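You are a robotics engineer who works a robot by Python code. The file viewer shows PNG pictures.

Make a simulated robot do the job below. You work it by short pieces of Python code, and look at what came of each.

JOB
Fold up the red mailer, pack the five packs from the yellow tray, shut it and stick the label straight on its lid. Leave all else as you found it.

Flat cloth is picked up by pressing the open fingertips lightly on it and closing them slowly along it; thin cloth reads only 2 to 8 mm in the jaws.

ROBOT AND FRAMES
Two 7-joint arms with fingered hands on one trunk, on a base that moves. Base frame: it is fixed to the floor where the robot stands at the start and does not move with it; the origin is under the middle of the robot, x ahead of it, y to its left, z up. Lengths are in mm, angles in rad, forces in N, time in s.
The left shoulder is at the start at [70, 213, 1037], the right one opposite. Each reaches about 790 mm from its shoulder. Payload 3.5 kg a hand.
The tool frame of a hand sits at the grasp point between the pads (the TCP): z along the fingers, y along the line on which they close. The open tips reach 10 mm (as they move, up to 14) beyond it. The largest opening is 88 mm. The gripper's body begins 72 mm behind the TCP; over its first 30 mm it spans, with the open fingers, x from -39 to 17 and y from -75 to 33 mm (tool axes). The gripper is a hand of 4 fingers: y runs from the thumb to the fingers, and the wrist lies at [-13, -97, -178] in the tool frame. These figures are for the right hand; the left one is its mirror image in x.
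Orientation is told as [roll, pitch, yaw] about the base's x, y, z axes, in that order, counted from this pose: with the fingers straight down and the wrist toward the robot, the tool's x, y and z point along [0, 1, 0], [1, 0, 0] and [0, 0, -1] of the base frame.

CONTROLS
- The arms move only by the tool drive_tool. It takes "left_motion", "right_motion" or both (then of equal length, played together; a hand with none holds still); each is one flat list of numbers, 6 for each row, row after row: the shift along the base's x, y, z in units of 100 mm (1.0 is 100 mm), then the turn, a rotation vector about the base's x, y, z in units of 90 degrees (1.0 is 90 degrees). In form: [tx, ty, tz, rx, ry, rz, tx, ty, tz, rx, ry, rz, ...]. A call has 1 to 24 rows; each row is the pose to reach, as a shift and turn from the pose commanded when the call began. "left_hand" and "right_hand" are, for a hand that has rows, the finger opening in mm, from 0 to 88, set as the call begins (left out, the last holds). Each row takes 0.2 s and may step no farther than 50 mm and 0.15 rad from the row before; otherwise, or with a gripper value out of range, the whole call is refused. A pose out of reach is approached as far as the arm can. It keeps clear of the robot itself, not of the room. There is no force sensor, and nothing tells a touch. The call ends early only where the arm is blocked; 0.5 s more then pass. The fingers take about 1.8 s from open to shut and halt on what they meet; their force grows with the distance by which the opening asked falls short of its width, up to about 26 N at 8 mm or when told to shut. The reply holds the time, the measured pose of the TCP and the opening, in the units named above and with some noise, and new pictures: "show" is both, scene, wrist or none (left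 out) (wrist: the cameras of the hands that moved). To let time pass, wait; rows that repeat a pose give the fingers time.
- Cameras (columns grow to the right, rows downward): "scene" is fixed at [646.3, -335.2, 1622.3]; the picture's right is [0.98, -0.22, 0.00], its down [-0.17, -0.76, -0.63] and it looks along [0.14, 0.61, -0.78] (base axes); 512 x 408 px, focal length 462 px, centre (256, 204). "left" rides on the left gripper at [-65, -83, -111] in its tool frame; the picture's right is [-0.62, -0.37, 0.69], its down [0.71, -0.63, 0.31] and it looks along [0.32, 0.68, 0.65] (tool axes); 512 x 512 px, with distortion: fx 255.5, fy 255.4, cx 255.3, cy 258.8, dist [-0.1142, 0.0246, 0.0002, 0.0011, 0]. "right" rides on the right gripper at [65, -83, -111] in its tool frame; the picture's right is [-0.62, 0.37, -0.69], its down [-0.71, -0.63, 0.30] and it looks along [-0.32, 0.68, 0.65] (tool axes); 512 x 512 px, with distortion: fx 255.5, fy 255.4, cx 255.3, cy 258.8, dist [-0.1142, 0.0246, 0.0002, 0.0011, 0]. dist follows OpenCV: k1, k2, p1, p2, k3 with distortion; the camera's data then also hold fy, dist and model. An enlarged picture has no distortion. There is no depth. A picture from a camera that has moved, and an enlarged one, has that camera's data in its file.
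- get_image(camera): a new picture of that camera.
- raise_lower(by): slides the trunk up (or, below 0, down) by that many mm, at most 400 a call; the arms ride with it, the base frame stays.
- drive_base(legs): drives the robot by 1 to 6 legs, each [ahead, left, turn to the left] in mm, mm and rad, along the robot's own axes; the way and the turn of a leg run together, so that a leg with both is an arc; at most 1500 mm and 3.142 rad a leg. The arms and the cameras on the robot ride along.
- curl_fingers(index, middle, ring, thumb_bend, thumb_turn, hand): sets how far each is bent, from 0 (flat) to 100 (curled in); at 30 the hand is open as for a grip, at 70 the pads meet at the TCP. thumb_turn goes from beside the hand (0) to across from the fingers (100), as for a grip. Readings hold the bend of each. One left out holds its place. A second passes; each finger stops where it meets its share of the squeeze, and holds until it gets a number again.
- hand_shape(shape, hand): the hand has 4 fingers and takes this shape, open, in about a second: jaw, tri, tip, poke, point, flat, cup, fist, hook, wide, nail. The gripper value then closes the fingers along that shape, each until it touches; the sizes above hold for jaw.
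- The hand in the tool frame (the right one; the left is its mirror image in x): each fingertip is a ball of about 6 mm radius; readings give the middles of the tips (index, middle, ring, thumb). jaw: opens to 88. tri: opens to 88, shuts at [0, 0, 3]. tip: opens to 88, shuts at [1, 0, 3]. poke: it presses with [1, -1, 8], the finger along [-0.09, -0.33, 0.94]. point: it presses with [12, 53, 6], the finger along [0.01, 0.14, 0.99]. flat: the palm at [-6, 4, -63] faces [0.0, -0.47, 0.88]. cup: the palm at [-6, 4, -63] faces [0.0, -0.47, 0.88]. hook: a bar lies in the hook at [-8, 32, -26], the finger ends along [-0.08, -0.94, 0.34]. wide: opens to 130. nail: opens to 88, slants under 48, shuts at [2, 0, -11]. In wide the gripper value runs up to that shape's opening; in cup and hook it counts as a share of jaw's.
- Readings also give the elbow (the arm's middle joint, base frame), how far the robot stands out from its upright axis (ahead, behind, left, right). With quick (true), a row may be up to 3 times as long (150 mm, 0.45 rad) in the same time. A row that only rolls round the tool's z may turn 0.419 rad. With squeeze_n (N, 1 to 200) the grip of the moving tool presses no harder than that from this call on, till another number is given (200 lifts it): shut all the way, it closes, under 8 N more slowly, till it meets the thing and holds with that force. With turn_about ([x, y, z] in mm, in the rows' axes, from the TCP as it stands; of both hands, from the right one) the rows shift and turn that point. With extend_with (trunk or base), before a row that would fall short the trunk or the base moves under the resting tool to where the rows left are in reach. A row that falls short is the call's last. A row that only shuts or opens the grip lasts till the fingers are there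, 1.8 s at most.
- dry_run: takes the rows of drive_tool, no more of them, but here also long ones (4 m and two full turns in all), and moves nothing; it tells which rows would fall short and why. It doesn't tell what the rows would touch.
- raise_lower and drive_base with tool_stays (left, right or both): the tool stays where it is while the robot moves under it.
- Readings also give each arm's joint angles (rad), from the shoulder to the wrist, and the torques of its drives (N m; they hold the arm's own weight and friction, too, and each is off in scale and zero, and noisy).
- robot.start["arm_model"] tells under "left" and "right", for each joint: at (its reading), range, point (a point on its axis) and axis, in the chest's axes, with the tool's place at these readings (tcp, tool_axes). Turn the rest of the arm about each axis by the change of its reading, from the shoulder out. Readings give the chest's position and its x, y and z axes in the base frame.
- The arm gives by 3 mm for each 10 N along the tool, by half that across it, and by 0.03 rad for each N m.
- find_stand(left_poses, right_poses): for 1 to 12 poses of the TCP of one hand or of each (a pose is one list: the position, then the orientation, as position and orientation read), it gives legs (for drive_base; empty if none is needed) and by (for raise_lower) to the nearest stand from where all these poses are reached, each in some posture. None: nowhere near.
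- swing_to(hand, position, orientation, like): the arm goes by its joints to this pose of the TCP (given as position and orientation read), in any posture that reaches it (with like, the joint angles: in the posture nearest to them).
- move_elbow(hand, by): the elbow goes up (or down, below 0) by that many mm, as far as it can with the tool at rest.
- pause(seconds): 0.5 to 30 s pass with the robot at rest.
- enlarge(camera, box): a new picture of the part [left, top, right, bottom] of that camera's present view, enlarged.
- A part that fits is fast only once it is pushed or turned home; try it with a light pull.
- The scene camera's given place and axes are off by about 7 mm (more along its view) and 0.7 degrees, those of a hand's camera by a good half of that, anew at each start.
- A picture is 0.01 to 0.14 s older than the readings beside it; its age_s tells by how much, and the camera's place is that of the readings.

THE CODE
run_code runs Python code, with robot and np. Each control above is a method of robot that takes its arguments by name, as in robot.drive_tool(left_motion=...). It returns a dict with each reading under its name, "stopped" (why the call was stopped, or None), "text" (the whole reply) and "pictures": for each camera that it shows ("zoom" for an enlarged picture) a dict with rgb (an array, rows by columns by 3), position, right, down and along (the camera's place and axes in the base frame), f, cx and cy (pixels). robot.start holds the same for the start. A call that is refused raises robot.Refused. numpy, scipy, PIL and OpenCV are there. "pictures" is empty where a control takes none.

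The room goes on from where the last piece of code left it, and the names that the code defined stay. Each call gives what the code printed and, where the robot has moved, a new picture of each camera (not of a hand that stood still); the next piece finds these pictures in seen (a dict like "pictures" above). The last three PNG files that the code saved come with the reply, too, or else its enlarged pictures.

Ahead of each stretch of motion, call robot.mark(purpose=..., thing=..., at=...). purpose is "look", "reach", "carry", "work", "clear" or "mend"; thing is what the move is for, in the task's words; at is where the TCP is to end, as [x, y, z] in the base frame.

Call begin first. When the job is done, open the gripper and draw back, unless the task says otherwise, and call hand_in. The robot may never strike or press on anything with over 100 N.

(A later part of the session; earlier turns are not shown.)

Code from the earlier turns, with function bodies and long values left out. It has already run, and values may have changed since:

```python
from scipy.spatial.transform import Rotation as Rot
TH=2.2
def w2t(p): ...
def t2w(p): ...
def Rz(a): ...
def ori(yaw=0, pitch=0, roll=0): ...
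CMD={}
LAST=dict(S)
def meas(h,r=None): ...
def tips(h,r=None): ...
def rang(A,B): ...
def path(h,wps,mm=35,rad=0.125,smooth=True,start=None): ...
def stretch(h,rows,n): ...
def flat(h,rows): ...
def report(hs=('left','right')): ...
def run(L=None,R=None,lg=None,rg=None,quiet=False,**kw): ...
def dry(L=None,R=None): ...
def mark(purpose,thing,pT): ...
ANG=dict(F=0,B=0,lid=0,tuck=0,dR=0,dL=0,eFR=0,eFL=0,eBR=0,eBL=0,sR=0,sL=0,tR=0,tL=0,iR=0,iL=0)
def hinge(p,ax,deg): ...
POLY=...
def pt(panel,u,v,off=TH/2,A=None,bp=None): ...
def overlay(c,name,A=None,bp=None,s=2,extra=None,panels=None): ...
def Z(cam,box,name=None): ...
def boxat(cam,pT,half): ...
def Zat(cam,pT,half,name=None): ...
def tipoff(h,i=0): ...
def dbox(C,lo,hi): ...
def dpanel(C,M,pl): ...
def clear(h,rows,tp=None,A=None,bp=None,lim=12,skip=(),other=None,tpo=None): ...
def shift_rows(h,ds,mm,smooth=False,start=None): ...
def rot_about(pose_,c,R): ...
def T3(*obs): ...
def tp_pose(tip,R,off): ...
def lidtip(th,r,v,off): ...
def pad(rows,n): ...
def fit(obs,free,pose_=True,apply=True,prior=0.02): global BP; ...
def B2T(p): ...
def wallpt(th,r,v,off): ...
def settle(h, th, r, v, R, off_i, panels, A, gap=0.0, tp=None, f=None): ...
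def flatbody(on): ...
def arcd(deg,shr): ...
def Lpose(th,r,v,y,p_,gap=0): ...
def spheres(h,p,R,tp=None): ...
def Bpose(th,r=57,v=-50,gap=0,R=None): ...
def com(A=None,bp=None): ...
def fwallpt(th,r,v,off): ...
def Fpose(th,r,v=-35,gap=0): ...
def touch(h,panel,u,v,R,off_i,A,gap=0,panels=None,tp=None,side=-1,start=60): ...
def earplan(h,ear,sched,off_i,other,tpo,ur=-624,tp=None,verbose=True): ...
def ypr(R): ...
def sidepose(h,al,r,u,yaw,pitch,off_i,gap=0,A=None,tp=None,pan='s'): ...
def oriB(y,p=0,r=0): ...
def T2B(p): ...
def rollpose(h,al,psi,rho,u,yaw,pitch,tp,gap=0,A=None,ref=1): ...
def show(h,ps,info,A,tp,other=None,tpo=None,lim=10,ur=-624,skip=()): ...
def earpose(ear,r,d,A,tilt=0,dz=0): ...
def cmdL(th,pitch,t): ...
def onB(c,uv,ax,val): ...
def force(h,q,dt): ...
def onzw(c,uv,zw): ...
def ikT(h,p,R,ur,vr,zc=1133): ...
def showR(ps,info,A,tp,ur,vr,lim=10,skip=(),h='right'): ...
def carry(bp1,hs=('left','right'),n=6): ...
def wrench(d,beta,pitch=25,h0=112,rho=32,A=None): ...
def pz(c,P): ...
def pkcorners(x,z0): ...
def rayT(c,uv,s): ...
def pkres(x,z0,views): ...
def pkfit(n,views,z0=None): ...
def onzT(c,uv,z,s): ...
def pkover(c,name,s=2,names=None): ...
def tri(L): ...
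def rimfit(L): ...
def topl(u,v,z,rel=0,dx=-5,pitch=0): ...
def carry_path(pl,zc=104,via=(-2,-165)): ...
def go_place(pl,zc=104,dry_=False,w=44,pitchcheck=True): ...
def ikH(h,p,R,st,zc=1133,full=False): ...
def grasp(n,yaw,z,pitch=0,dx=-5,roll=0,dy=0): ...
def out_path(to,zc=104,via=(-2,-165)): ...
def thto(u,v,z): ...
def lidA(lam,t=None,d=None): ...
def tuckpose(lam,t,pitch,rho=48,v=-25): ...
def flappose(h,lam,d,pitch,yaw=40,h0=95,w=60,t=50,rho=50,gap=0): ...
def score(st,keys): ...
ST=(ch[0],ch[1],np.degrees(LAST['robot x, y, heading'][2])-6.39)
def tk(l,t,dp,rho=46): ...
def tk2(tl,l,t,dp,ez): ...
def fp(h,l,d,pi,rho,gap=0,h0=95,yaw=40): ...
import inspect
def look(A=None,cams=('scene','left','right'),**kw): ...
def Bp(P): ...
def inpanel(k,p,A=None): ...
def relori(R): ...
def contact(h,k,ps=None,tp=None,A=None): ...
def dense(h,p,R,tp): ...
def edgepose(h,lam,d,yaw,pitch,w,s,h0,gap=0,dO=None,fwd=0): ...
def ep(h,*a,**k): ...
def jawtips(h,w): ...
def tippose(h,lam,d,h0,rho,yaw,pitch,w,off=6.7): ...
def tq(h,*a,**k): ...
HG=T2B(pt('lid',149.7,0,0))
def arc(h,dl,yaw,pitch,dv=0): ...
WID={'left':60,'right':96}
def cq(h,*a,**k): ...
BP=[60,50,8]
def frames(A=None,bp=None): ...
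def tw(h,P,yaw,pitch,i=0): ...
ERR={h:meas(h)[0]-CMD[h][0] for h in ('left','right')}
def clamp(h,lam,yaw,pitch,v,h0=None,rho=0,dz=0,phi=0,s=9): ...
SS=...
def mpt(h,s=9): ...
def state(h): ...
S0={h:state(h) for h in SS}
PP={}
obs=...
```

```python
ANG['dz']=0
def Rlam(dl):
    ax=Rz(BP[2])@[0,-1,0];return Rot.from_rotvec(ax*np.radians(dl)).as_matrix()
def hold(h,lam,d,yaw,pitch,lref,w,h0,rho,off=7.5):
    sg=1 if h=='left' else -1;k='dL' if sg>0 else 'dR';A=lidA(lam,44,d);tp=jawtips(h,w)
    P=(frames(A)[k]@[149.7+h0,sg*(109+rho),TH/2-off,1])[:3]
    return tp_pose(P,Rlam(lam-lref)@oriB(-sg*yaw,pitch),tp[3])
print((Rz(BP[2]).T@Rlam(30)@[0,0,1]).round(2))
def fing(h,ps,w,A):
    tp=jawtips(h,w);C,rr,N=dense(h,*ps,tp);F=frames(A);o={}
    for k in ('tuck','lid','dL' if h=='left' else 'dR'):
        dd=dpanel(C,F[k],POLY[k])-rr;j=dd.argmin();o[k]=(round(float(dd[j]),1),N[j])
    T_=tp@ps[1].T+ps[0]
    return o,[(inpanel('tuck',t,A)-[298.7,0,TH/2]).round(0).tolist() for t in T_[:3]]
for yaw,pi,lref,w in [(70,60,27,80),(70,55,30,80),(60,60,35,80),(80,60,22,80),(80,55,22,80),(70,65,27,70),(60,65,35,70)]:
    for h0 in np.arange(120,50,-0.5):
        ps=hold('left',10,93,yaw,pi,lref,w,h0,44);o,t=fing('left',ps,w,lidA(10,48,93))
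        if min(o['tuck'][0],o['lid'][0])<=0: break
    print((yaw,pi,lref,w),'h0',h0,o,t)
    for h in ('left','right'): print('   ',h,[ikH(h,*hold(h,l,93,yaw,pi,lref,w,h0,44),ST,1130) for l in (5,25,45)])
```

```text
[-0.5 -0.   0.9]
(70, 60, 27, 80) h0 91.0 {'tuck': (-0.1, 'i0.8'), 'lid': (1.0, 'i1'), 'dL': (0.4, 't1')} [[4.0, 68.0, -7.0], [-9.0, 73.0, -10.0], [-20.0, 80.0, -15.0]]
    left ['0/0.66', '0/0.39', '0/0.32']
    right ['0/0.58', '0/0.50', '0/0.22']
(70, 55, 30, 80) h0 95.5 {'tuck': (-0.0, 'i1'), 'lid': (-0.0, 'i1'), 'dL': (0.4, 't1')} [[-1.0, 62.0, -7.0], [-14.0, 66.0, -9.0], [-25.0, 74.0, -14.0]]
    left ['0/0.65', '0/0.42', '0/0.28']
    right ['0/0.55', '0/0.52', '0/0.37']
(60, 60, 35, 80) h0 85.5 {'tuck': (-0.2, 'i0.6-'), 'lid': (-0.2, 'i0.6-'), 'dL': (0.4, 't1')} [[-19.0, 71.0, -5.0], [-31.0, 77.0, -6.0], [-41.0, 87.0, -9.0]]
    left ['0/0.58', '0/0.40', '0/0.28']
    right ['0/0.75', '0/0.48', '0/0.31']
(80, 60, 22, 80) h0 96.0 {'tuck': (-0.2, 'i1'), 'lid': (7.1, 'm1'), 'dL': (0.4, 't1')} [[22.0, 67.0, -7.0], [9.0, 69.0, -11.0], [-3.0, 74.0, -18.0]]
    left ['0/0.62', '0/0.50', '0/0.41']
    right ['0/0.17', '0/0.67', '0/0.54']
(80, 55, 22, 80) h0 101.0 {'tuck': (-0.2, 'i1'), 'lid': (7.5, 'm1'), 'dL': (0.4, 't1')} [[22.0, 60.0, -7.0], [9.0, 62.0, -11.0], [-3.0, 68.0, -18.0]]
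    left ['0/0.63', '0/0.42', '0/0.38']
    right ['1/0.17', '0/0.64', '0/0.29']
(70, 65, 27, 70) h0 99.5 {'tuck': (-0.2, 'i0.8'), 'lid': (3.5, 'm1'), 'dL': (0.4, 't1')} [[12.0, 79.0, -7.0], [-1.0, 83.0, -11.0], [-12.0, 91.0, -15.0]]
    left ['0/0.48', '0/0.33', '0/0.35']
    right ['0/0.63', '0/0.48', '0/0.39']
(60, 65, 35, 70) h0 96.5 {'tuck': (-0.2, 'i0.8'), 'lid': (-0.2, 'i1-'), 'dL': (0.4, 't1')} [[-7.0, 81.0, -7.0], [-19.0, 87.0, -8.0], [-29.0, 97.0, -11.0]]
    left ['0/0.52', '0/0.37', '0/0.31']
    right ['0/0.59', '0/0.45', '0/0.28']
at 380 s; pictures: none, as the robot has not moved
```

```python
ERR={'left':np.array([-2.8,0.5,0.5]),'right':np.array([0.5,2.5,3.5])}
YAW,PIT,LREF,WW=75,60,24,80
for h0 in np.arange(120,50,-0.5):
    ps=hold('left',5,93,YAW,PIT,LREF,WW,h0,44);o,t=fing('left',ps,WW,lidA(5,44,93))
    if min(o['tuck'][0],o['lid'][0])<=0: break
print(h0,o,t);HH=h0
WID={'left':80,'right':80};A0=lidA(5,44,50);PP={}
for h in ('left','right'):
    sg=1 if h=='left' else -1;tp=jawtips(h,80);pi=53 if h=='left' else 46
    R0=CMD[h][1];p0=CMD[h][0]
    w1=(p0+Rz(BP[2])@[8,sg*30,0],R0)
    w2=tw(h,(56,sg*172,150),-sg*18,pi+2)
    w3=tw(h,(58,sg*172,222),-sg*48,57)
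    ps=hold(h,5,93,YAW,PIT,LREF,WW,HH+12,44);w4=(ps[0]+Rz(BP[2])@[10,sg*56,0]-ERR[h],ps[1])
    PP[h]=path(h,[w1],mm=15)+path(h,[w2,w3,w4],mm=28,start=w1)
    print(h,'end thumb',T2B(w4[0]+w4[1]@tp[3]).round(0),'index',T2B(w4[0]+w4[1]@tp[0]).round(0))
    clear(h,[(p+ERR[h],R) for p,R in PP[h][3:]],tp,A0,lim=25)
    print([T2B(p+R@tp[0]).round(0).tolist() for p,R in PP[h]])
dry(L=PP['left'],R=PP['right'])
```

```text
95.5 {'tuck': (-0.0, 'i0.8'), 'lid': (5.5, 'm1'), 'dL': (0.4, 't1')} [[15.0, 67.0, -8.0], [3.0, 71.0, -12.0], [-9.0, 77.0, -19.0]]
left end thumb [ 38. 170. 177.] index [ 41. 198. 265.]
left 17 rows; near: {'F': (-4.6, 'cam', 3), 'dL': (-5.5, 'i0.6', 0), 'eFL': (-3.8, 'cam', 3), 'sL': (-5.8, 'cam', 3), 'tL': (18.5, 'cam', 1), 'iL': (2.1, 'cam', 4), 'table': (-44.0, 'wrist', 5), 'base': (-1.6, 'cam', 4), 'bench': (-5.1, 'wrist', 13)}
[[55.0, 118.0, 138.0], [57.0, 128.0, 138.0], [60.0, 138.0, 138.0], [63.0, 145.0, 141.0], [65.0, 151.0, 144.0], [66.0, 156.0, 147.0], [66.0, 160.0, 148.0], [66.0, 164.0, 150.0], [64.0, 167.0, 150.0], [62.0, 170.0, 150.0], [59.0, 171.0, 150.0], [59.0, 172.0, 156.0], [60.0, 171.0, 174.0], [60.0, 170.0, 196.0], [61.0, 171.0, 216.0], [62.0, 173.0, 229.0], [60.0, 178.0, 241.0], [56.0, 184.0, 251.0], [49.0, 190.0, 259.0], [41.0, 198.0, 265.0]]
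right end thumb [  34. -173.  174.] index [  31. -190.  265.]
right 17 rows; near: {'dR': (-2.2, 'i0.6', 0), 'F': (23.7, 'cam', 1), 'eFR': (24.6, 'cam', 1), 'table': (-41.5, 'wrist', 7), 'tray': (-11.0, 'wrist', 11), 'printer': (13.9, 'wrist', 16)}
[[50.0, -126.0, 128.0], [53.0, -136.0, 128.0], [55.0, -146.0, 128.0], [57.0, -152.0, 131.0], [59.0, -158.0, 134.0], [60.0, -162.0, 137.0], [60.0, -166.0, 140.0], [59.0, -169.0, 142.0], [58.0, -172.0, 144.0], [57.0, -174.0, 146.0], [56.0, -175.0, 148.0], [57.0, -175.0, 159.0], [58.0, -174.0, 177.0], [58.0, -173.0, 198.0], [58.0, -174.0, 215.0], [58.0, -177.0, 228.0], [55.0, -179.0, 239.0], [50.0, -183.0, 249.0], [41.0, -186.0, 258.0], [31.0, -190.0, 265.0]]
20 rows: left hand would fall short: row 12, 13, 14, 15, 16, 17 (row 12: the arm is stretched; short by 6.0 mm and 0.122 rad; another posture of the arm reaches the last pose; with extend_with the robot looks for a place from which the rows are in reach)
right hand would fall short: row 12, 13, 14, 15, 16, 17, 18, 19, 20 (row 12: the arm is stretched; short by 11.0 mm and 0.105 rad; the last pose is in reach with the trunk moved by -100.0 mm; with extend_with the robot looks for a place from which the rows are in reach)
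left fingertips at the last pose, as now bent (base frame): [[737.0, 336.0, 1036.0], [750.0, 345.0, 1034.0], [760.0, 355.0, 1031.0], [740.0, 317.0, 968.0]]
right fingertips at the last pose, as now bent (base frame): [[799.0, -43.0, 1056.0], [814.0, -43.0, 1057.0], [828.0, -47.0, 1055.0], [799.0, -22.0, 951.0]]
at 380 s; pictures: scene
```

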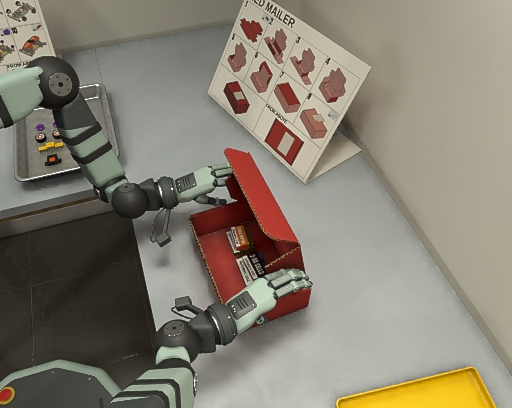

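```python
import types
mine={'W','P','A','Ws','Wr','Wl','Pr','Pl','T0','TP0','HG','S0','SS','SR','SL','H0','RH','WID','WP','PP','TQ0','A0','R0','p0','YAW','PIT','LREF','WW','HH','C','rr','N','obs','r','k','P1','P2','T_','S','R','p','w1','w2','w3','w4','tp','ps','o','t','pi','sg','l','v','d','dd','c','q','e','a','m','i','n','f','w','X','info','h0','r0','ex','v0','r_','lam','yaw','ph','lref','inside','y0','y1','p1','f0','f1','l0','l1','y2','p2','f2','y3','p3','f3','s','h'}
import dis
def gl(code):
    s={i.argval for i in dis.get_instructions(code) if i.opname=='LOAD_GLOBAL'}
    for c_ in code.co_consts:
        if isinstance(c_,types.CodeType): s|=gl(c_)
    return s
for n_,f_ in list(globals().items()):
    if isinstance(f_,types.FunctionType) and f_.__code__.co_filename.startswith('code'):
        u_=gl(f_.__code__)&mine
        if u_: print(n_,f_.__code__.co_filename,u_)
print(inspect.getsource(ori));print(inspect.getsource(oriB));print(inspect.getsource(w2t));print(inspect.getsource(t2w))
```

```text
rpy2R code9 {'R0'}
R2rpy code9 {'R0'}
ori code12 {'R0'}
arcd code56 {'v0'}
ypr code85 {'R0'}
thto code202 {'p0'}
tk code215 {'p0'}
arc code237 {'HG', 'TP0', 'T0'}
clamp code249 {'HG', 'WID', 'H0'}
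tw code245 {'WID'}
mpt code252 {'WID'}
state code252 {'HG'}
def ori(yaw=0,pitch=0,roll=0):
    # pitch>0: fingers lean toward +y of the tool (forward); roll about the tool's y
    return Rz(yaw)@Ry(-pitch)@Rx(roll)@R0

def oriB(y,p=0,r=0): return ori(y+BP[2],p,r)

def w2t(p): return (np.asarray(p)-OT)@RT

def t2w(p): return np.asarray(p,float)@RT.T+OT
at 380 s; pictures: none, as the robot has not moved
```

```python
R0=np.array([[0,1,0],[1,0,0],[0,0,-1.]])
report()
for h in ('left','right'):
    sg=1 if h=='left' else -1;tp=jawtips(h,80);pi=53 if h=='left' else 46
    w1=(CMD[h][0]+Rz(BP[2])@[8,sg*34,0],CMD[h][1])
    w2=tw(h,(58,sg*172,150),-sg*18,pi+2)
    w3=tw(h,(58,sg*170,222),-sg*48,57)
    ps=hold(h,5,93,YAW,PIT,LREF,WW,HH+12,44);w4=(ps[0]+Rz(BP[2])@[10,sg*56,0]-ERR[h],ps[1])
    PP[h]=path(h,[w1],mm=17.5)+path(h,[w2,w3,w4],mm=28,start=w1)
    print(h,'end thumb',T2B(w4[0]+w4[1]@tp[3]).round(0),'index',T2B(w4[0]+w4[1]@tp[0]).round(0))
    clear(h,[(p+ERR[h],R) for p,R in PP[h][3:]],tp,A0,lim=25)
    print([T2B(p+R@tp[0]).round(0).tolist() for p,R in PP[h]])
dry(L=PP['left'],R=PP['right'])
```

```text
left p [ 57.3 168.6 105.4] err [-2.5  1.2  1.4] aerr 0.4 w 58.2 q [1.59, 0.51, 0.41, 1.71, -1.36, 1.08, -1.94]
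   tips [[80.3, 158.3, 129.7], [81.5, 173.6, 133.4], [80.7, 186.9, 136.7], [36.8, 173.7, 76.2]] bend [44.0, 43.0, 43.0, 44.0, 99.0]
right p [ 69.8 -84.6 102.3] err [ 1.4 -0.7  5.1] aerr 0.7 w 97.3 q [1.71, 0.31, 0.57, 1.69, -0.62, 1.09, -1.36]
   tips [[104.1, -67.6, 138.9], [108.3, -81.4, 141.6], [109.1, -95.2, 145.3], [33.2, -97.2, 65.2]] bend [29.0, 27.0, 27.0, 17.0, 97.0]
left end thumb [ 38. 170. 177.] index [ 71. 123. 250.]
left 10 rows; near: {'dL': (17.7, 't1', 9), 'lid': (23.9, 'i1', 9), 'tuck': (22.0, 'i1', 9)}
[[56.0, 125.0, 138.0], [60.0, 142.0, 138.0], [60.0, 160.0, 142.0], [61.0, 171.0, 149.0], [61.0, 172.0, 161.0], [61.0, 172.0, 180.0], [61.0, 171.0, 200.0], [61.0, 170.0, 217.0], [62.0, 168.0, 227.0], [65.0, 162.0, 235.0], [67.0, 151.0, 242.0], [69.0, 138.0, 247.0], [71.0, 123.0, 250.0]]
right end thumb [  34. -173.  174.] index [  67. -126.  247.]
right 10 rows; near: {'dR': (17.7, 't1', 9), 'lid': (23.9, 'i1', 9), 'tuck': (22.0, 'i1', 9)}
[[51.0, -133.0, 128.0], [55.0, -150.0, 128.0], [56.0, -167.0, 138.0], [58.0, -174.0, 150.0], [58.0, -174.0, 165.0], [59.0, -174.0, 183.0], [59.0, -173.0, 201.0], [58.0, -173.0, 215.0], [59.0, -171.0, 224.0], [61.0, -165.0, 232.0], [63.0, -154.0, 239.0], [65.0, -141.0, 244.0], [67.0, -126.0, 247.0]]
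13 rows: every row is in reach
left fingertips at the last pose, as now bent (base frame): [[774.0, 277.0, 1022.0], [787.0, 283.0, 1019.0], [798.0, 291.0, 1016.0], [745.0, 309.0, 966.0]]
right fingertips at the last pose, as now bent (base frame): [[825.0, 33.0, 1039.0], [840.0, 33.0, 1035.0], [853.0, 29.0, 1032.0], [797.0, -27.0, 955.0]]
at 380 s; pictures: scene
```

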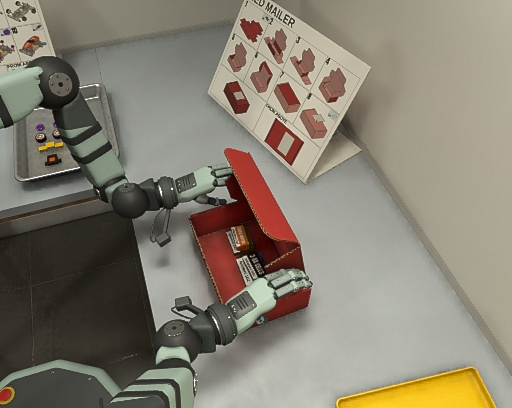

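```python
mark('mend','dust flaps and lid of the red mailer',PP['right'][-1][0])
run(L=PP['left'],R=PP['right'],lg=80,rg=80)
ANG.update(lidA(5,44,51));look()
print(LAST['right_fingertips'],LAST['left_fingertips'])
```

```text
left p [ 89.2 196.3 214. ] err [-1.9 -0.5  0. ] aerr 0.4 w 79.6 q [1.26, 0.58, 1.51, 0.44, -0.82, -1.29, -0.76]
   tips [[104.8, 171.0, 249.8], [117.8, 176.3, 245.0], [129.6, 182.5, 243.5], [69.7, 215.6, 177.2]] bend [34.0, 34.0, 34.0, 33.0, 97.0]
right p [110.3 -98.5 214.9] err [2.8 4.2 3.9] aerr 0.3 w 80.8 q [1.37, 0.21, 1.64, 0.21, -0.02, -1.38, -1.44]
   tips [[123.0, -70.5, 249.8], [135.6, -74.4, 245.6], [148.4, -80.0, 243.4], [91.2, -120.6, 177.7]] bend [33.0, 33.0, 34.0, 32.0, 97.0]
[[4.8, 46.1, 4.2], [-9.0, 45.6, 3.1], [-22.7, 45.7, -0.5], [1.6, -47.2, 2.1]] [[-5.2, 46.1, 3.4], [9.6, 45.6, 2.9], [22.6, 46.7, -0.2], [0.1, -45.9, 1.7]]
at 384 s; pictures: scene, right, left, scene_o.png, left_o.png, right_o.png
```

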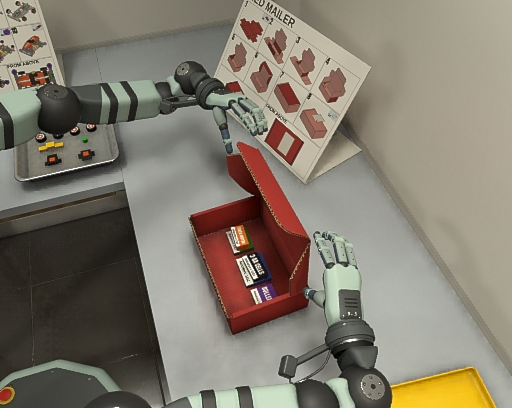

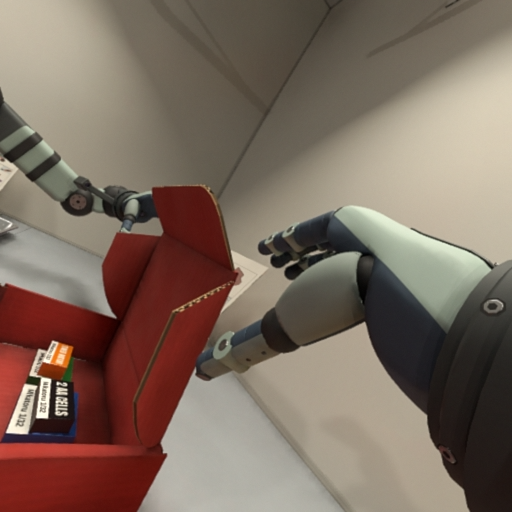

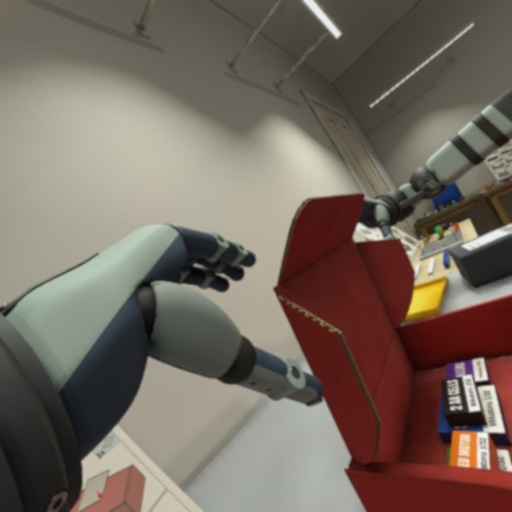

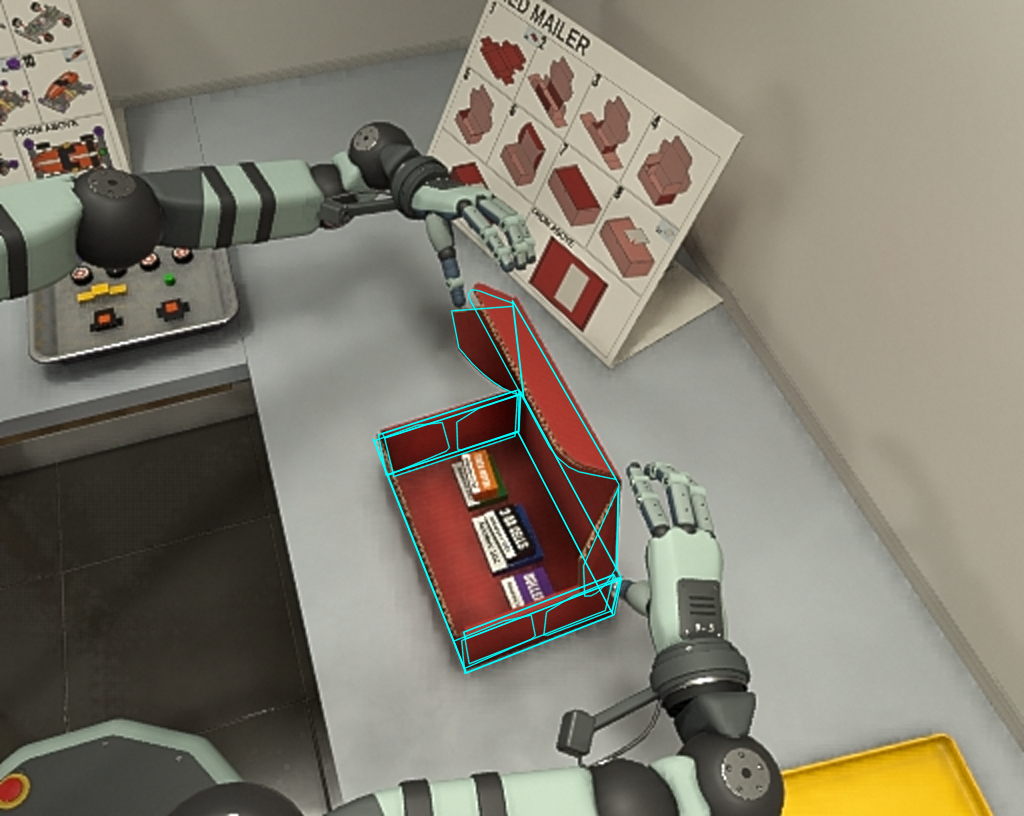

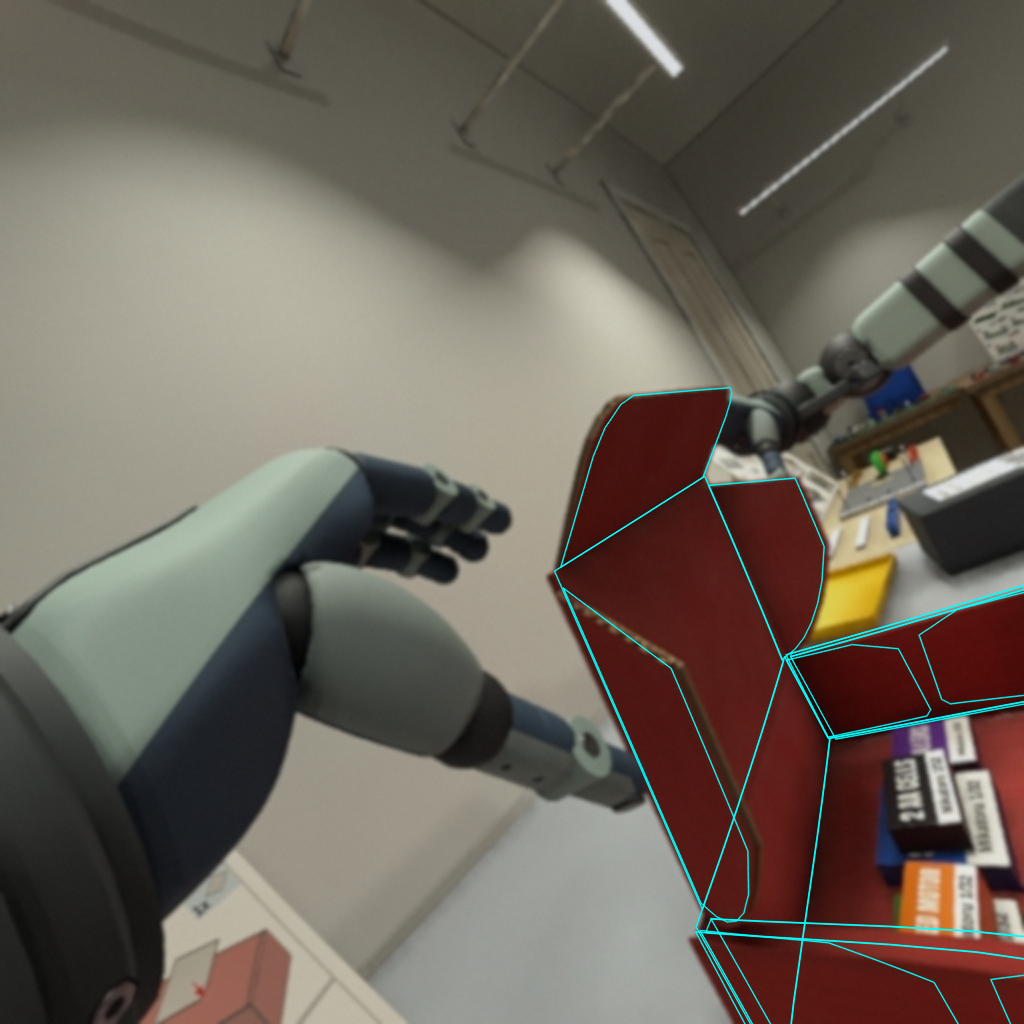

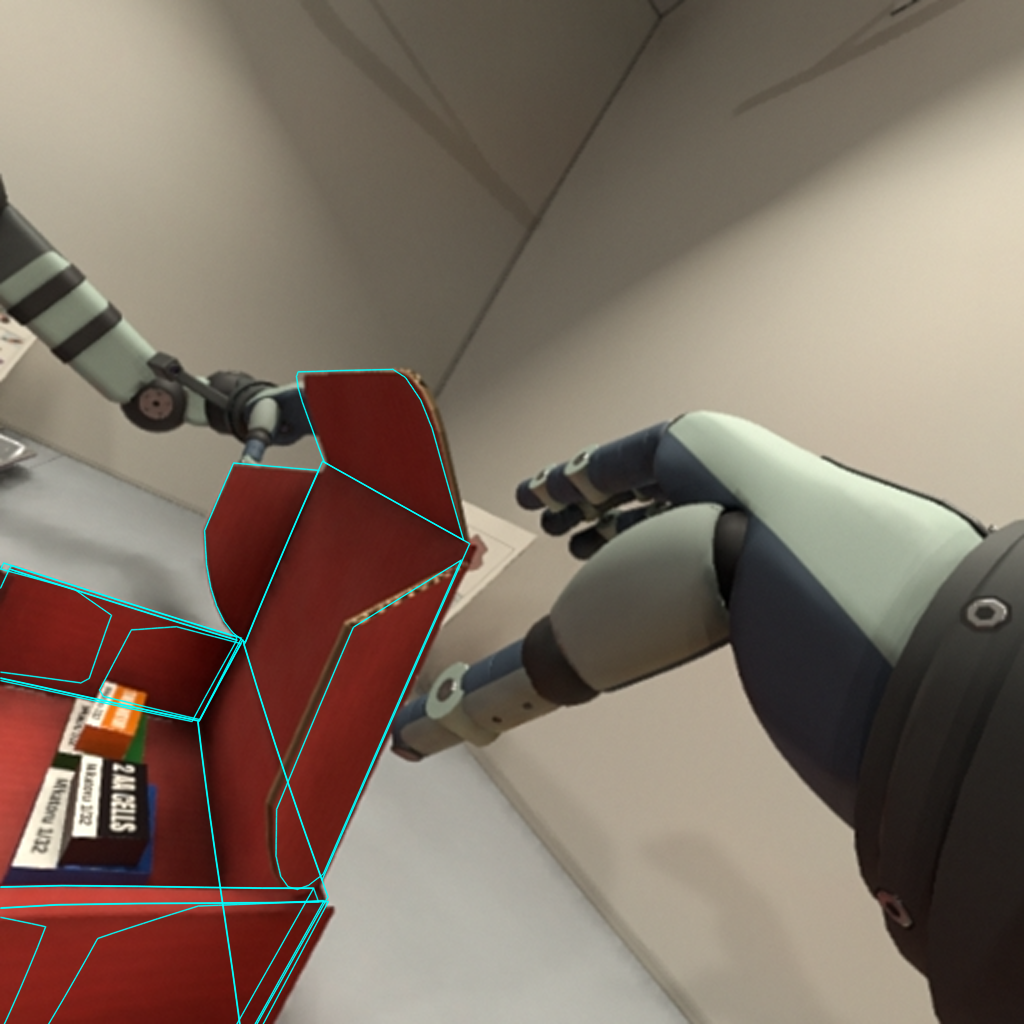

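```python
obs=[(c_left,('lid',298.7,109.8),(550,576)),(c_left,('dL',270,173),(681,664)),(c_left,('dL',214.5,173),(758,840)),(c_left,('dR',270,-173),(799,478)),(c_left,('dR',214.5,-173),(827,546)),(c_left,('sL',77.7,194),(692,940)),(c_left,('dR',152,-109),(786,654)),
(c_right,('lid',298.7,-109.8),(473,546)),(c_right,('dR',270,-173),(347,622)),(c_right,('dR',214.5,-173),(270,802)),(c_right,('dL',270,173),(233,464)),(c_right,('dL',214.5,173),(205,530)),(c_right,('sR',77.7,-194),(331,910)),(c_right,('dL',152,109),(243,640)),
(c_scene,('sL',-77.7,194),(378,434)),(c_scene,('lid',298.7,-109.8),(619,478)),(c_scene,('dR',270,-173),(581,560)),(c_scene,('sR',77.7,-120.7),(616,612)),(c_scene,('sR',-77.7,-120.7),(466,670)),
(c_left,('tuck',365,-84),(731,390)),(c_right,('tuck',365,84),(299,373))][:-2]
fit(obs,['lid','dL','dR'])
ERR={h:meas(h)[0]-CMD[h][0] for h in ('left','right')};print(ERR,LAST.get('chest'))
lam0=ANG['lid']-90+ANG['B'];print('lam',lam0)
for h in ('left','right'):
    print(h,Bp(tips(h)).round(0).tolist())
    for w in [(lam0,54,HH+11,46),(lam0,72,HH+10,45),(lam0,88,HH+7,44),(lam0+2,93,HH-3,44),(25,93,HH-3,44),(42,92,HH-3,44)]:
        ps=hold(h,w[0],w[1],YAW,PIT,LREF,WW,w[2],w[3]);tp=jawtips(h,80);T_=tp@ps[1].T+ps[0];A=lidA(w[0],44,w[1])
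        print(np.round(w,1).tolist(),ikH(h,*ps,ST,1130),'th',T2B(T_[3]).round(0),'idx',T2B(T_[0]).round(0),fing(h,ps,80,A)[0]['tuck'],end=' ');clear(h,[ps],tp,A,lim=15,skip=('tuck','dL','dR','eFL','eFR','eBL','eBR','iL','iR'))
look(cams=('left','right'))
```

```text
lid 298.7 109.8 1.3;   dL 270 173 1.2;   dL 214.5 173 1.0;   dR 270 -173 2.5;   dR 214.5 -173 1.3;   sL 77.7 194 2.5;   dR 152 -109 5.6;   lid 298.7 -109.8 0.9;   dR 270 -173 0.9;   dR 214.5 -173 1.1;   dL 270 173 1.6;   dL 214.5 173 1.7;   sR 77.7 -194 3.7;   dL 152 109 2.3;   sL -77.7 194 0.6;   lid 298.7 -109.8 3.4;   dR 270 -173 1.5;   sR 77.7 -120.7 2.5;   sR -77.7 -120.7 2.3;
pose [45.2 45.7  3.8] {'lid': 6.0, 'dL': 55.0, 'dR': 54.6}
{'left': array([-1.9, -0.5,  0. ]), 'right': array([2.8, 4.2, 3.9])} None
lam 4.546231370963284
left [[68.0, 121.0, 250.0], [81.0, 126.0, 245.0], [93.0, 131.0, 244.0], [36.0, 168.0, 177.0]]
[4.5, 54.0, 106.5, 46.0] 0/0.61 th [ 37. 142. 178.] idx [ 71.  95. 251.] (16.0, 'i1-') left 1 rows; near: {}
[4.5, 72.0, 105.5, 45.0] 0/0.67 th [ 30. 130. 176.] idx [ 63.  83. 249.] (9.7, 'i0.8') left 1 rows; near: {}
[4.5, 88.0, 102.5, 44.0] 0/0.67 th [ 27. 118. 173.] idx [ 60.  71. 246.] (5.3, 'i0.8') left 1 rows; near: {'lid': (11.9, 'm1', 0)}
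[6.5, 93.0, 92.5, 44.0] 0/0.64 th [ 24. 114. 161.] idx [ 55.  67. 235.] (-2.1, 'i0.8') left 1 rows; near: {'lid': (3.2, 'm1', 0)}
[25.0, 93.0, 92.5, 44.0] 0/0.38 th [ -1. 114. 139.] idx [  5.  67. 219.] (-2.1, 'i0.8') left 1 rows; near: {'lid': (3.2, 'm1', 0)}
[42.0, 92.0, 92.5, 44.0] 0/0.32 th [-16. 115. 113.] idx [-34.  68. 191.] (-2.0, 'i0.8') left 1 rows; near: {'lid': (3.2, 'm1', 0)}
right [[70.0, -121.0, 250.0], [82.0, -126.0, 246.0], [95.0, -132.0, 243.0], [35.0, -169.0, 178.0]]
[4.5, 54.0, 106.5, 46.0] 0/0.24 th [  37. -142.  178.] idx [ 71. -95. 251.] (16.0, 'i1-') right 1 rows; near: {}
[4.5, 72.0, 105.5, 45.0] 0/0.45 th [  30. -130.  176.] idx [ 63. -83. 249.] (9.7, 'i0.8') right 1 rows; near: {}
[4.5, 88.0, 102.5, 44.0] 0/0.49 th [  27. -118.  173.] idx [ 60. -71. 246.] (5.3, 'i0.8') right 1 rows; near: {'lid': (11.9, 'm1', 0)}
[6.5, 93.0, 92.5, 44.0] 0/0.51 th [  24. -114.  161.] idx [ 55. -67. 235.] (-2.1, 'i0.8') right 1 rows; near: {'lid': (3.2, 'm1', 0)}
[25.0, 93.0, 92.5, 44.0] 0/0.58 th [  -1. -114.  139.] idx [  5. -67. 219.] (-2.1, 'i0.8') right 1 rows; near: {'lid': (3.2, 'm1', 0)}
[42.0, 92.0, 92.5, 44.0] 0/0.47 th [ -16. -115.  113.] idx [-34. -68. 191.] (-2.0, 'i0.8') right 1 rows; near: {'lid': (3.2, 'm1', 0)}
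at 384 s; pictures: left_o.png, right_o.png
```

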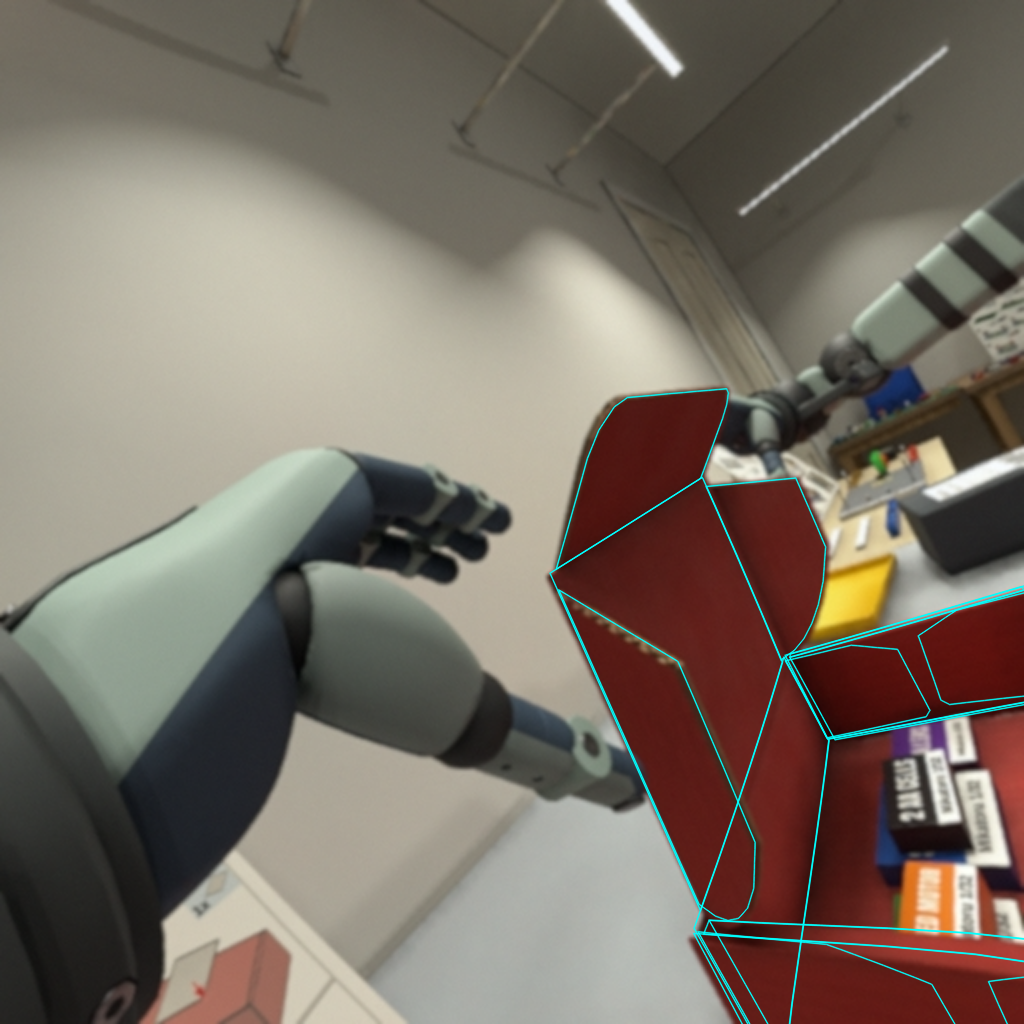

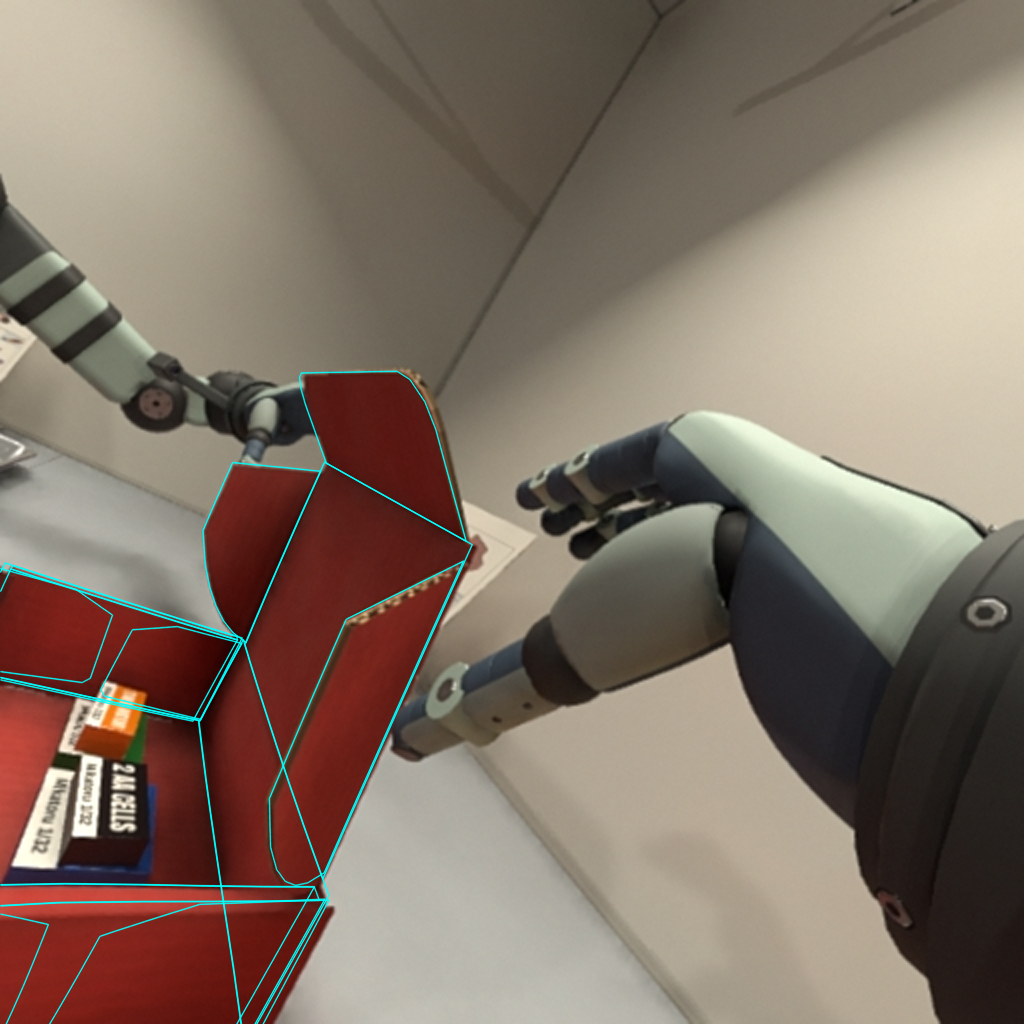

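```python
def hq(h,lam,d,h0,rho,pitch=None,lref=None):
    ps=hold(h,lam,d,YAW,PIT if pitch is None else pitch,LREF if lref is None else lref,WW,h0,rho);return (ps[0]-ERR[h],ps[1])
Ws=[(lam0,54,HH+11,45),(lam0,72,HH+10,44),(lam0,88,HH+6,43),(lam0+2,93,HH-5,42),(19,93,HH-7,42)]
for h in PP:
    PP[h]=path(h,[hq(h,*w) for w in Ws[:3]],mm=14);PP[h]+=path(h,[hq(h,*w) for w in Ws[3:]],mm=8,start=PP[h][-1]);print(len(PP[h]))
mark('work','dust flaps and lid of the red mailer',PP['right'][-1][0])
run(L=PP['left'],R=PP['right'])
look(lidA(19,46,93))
```

```text
10
10
left p [ 56.2 140.6 184.3] err [-3.6  0.2 -0.3] aerr 0.1 w 76.9 q [1.35, 0.62, 0.93, 0.73, -1.26, -0.75, -0.81]
   tips [[63.3, 114.3, 221.3], [76.7, 119.9, 220.8], [88.5, 126.1, 222.3], [46.2, 161.5, 144.5]] bend [33.0, 34.0, 34.0, 38.0, 98.0]
right p [ 68.6 -47.1 185.3] err [1.3 3.1 4.6] aerr 0.4 w 79.3 q [1.25, 0.46, 1.58, 0.88, -0.28, -0.98, -1.57]
   tips [[71.6, -20.5, 222.6], [85.7, -23.8, 221.8], [98.7, -29.4, 222.5], [61.0, -69.0, 143.6]] bend [33.0, 33.0, 34.0, 35.0, 98.0]
at 386 s; pictures: scene, right, left, scene_o.png, left_o.png, right_o.png
```

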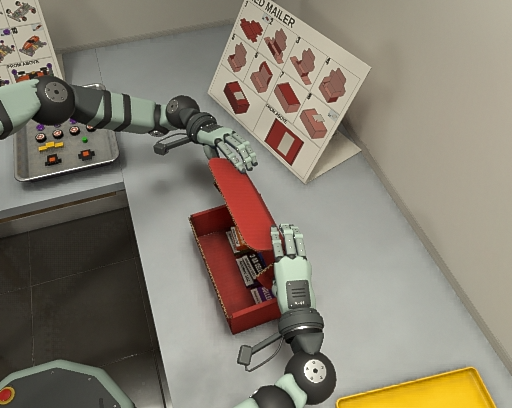

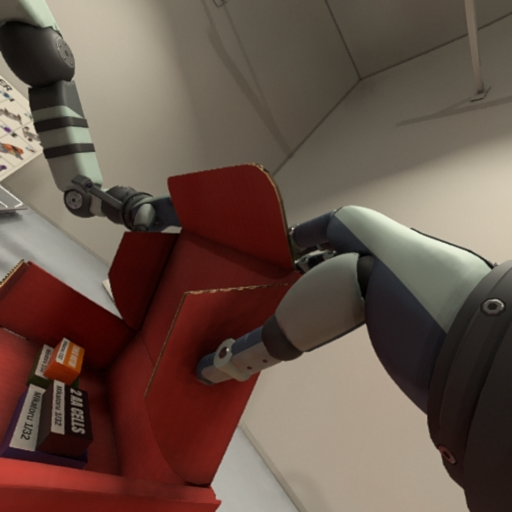

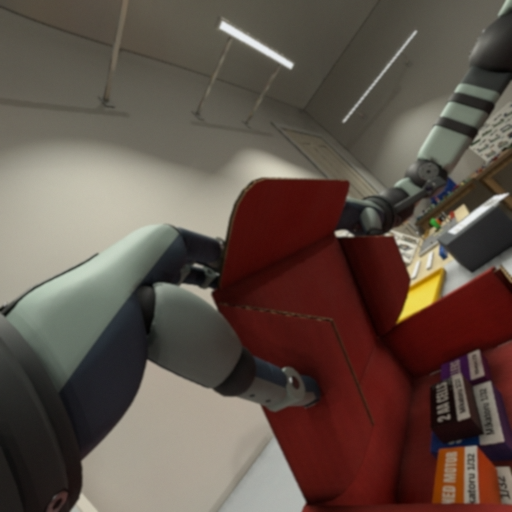

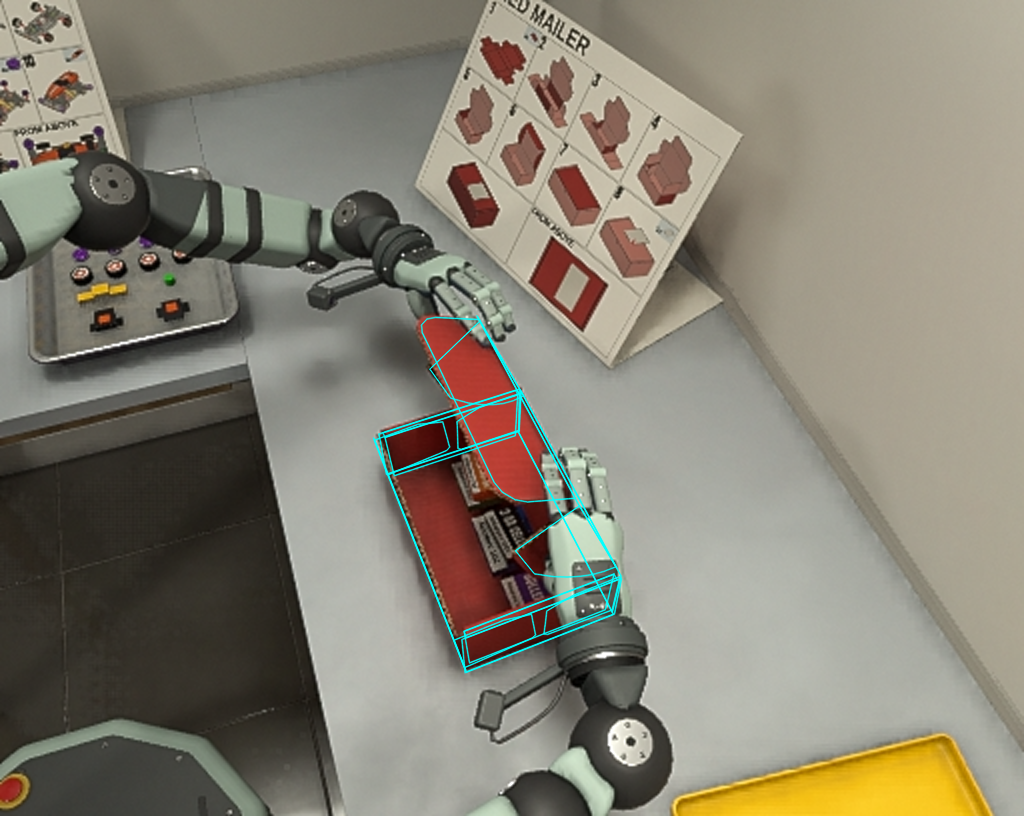

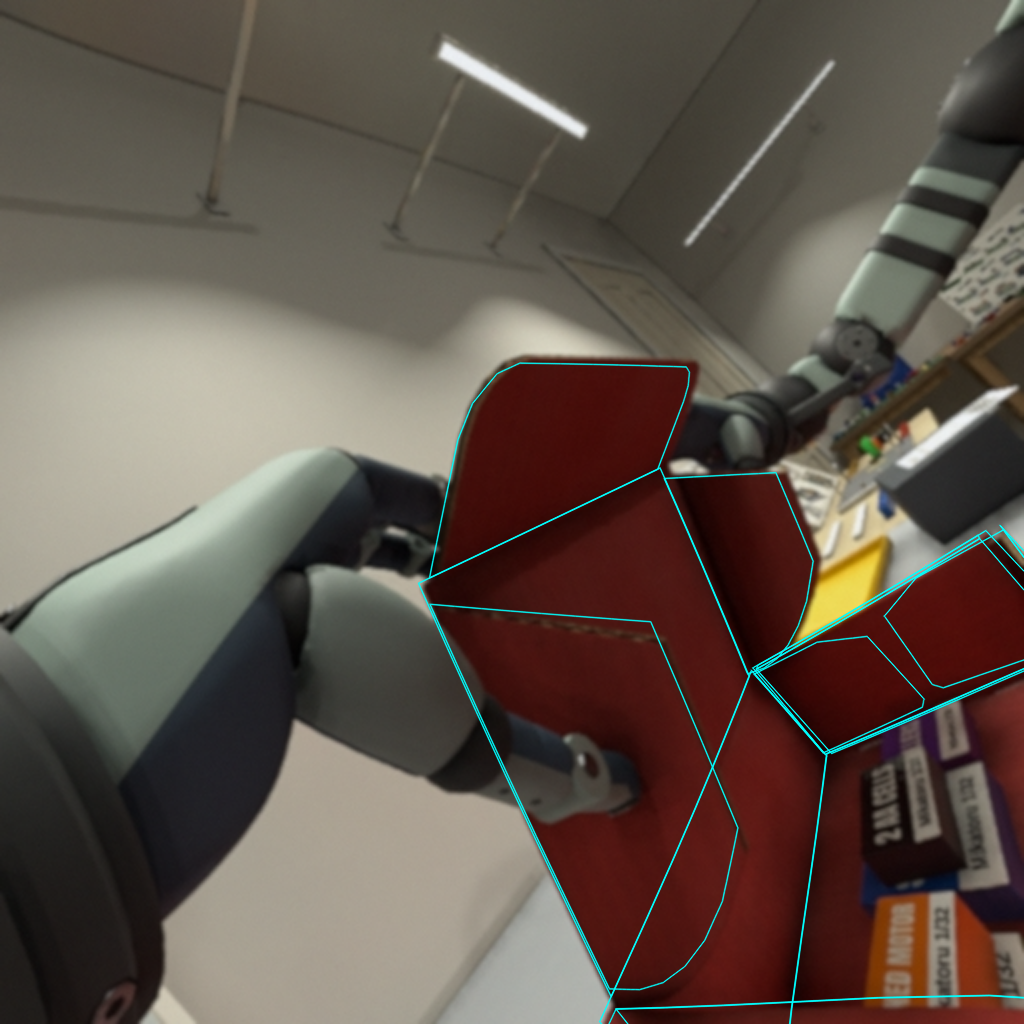

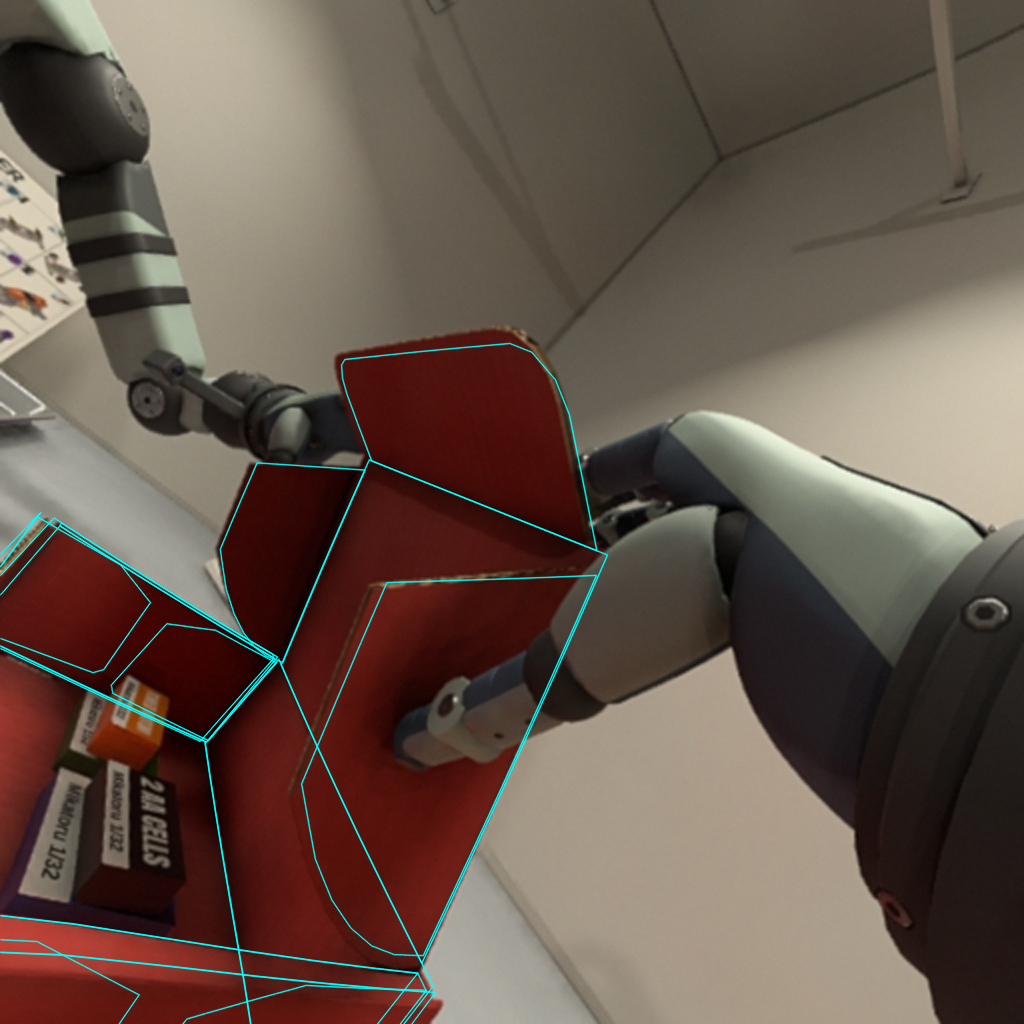

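```python
for h in PP:
    W=[hq(h,32,93,HH-6.5,42),hq(h,44,92,HH-6,42),hq(h,56,91,HH-6,42)]
    PP[h]=path(h,W,mm=11,rad=0.09);print(len(PP[h]),[ikH(h,p,R,ST,1130) for p,R in W])
    p,R=W[-1];print('thumb',T2B(p+ERR[h]+R@jawtips(h,80)[3]).round(0));clear(h,[(p+ERR[h],R)],jawtips(h,80),lidA(56,46,90),lim=25,skip=('tuck','lid','dL','dR','eFL','eFR','eBL','eBR'))
dry(L=PP['left'],R=PP['right'])
```

```text
8 ['0/0.35', '0/0.33', '0/0.39']
thumb [-19. 116.  89.]
left 1 rows; near: {'sL': (8.7, 't1', 0), 'tL': (7.9, 't1', 0), 'iL': (8.0, 't1', 0)}
8 ['0/0.54', '0/0.42', '0/0.49']
thumb [ -19. -116.   89.]
right 1 rows; near: {'sR': (8.7, 't1', 0), 'tR': (7.7, 't1', 0), 'iR': (7.7, 't1', 0)}
8 rows: every row is in reach
left fingertips at the last pose, as now bent (base frame): [[669.0, 199.0, 942.0], [679.0, 205.0, 949.0], [688.0, 213.0, 957.0], [695.0, 253.0, 872.0]]
right fingertips at the last pose, as now bent (base frame): [[692.0, 62.0, 941.0], [703.0, 60.0, 949.0], [714.0, 56.0, 957.0], [736.0, 22.0, 870.0]]
at 386 s; pictures: scene
```

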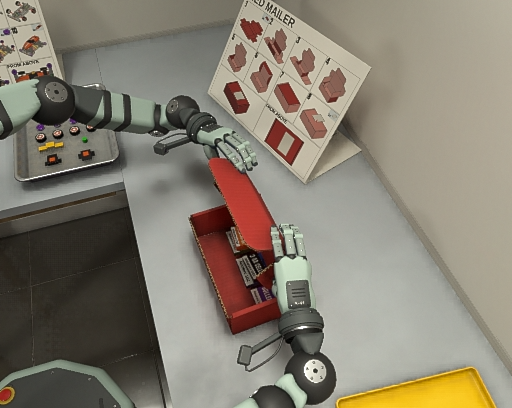

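```python
mark('work','lid of the red mailer',PP['right'][-1][0])
run(L=PP['left'],R=PP['right'])
ANG.update(lidA(56,45,90));look()
```

```text
left p [  0.6 138.2 127. ] err [-4.1 -0.1 -0.2] aerr 0.1 w 73.9 q [1.06, 0.73, 1.28, 0.95, -1.24, -0.98, -1.69]
   tips [[-16.2, 111.4, 160.1], [-4.7, 115.9, 167.7], [3.7, 121.9, 176.2], [15.2, 158.6, 91.3]] bend [33.0, 34.0, 34.0, 40.0, 98.0]
right p [ 14.6 -53.6 126.9] err [2.3 1.8 3.6] aerr 0.2 w 76.1 q [1.05, 0.5, 1.52, 0.95, -0.68, -1.09, -2.08]
   tips [[-6.0, -28.2, 160.1], [5.9, -31.9, 167.2], [15.8, -37.8, 175.4], [31.4, -72.5, 89.6]] bend [33.0, 33.0, 34.0, 39.0, 98.0]
at 389 s; pictures: scene, right, left, scene_o.png, left_o.png, right_o.png
```

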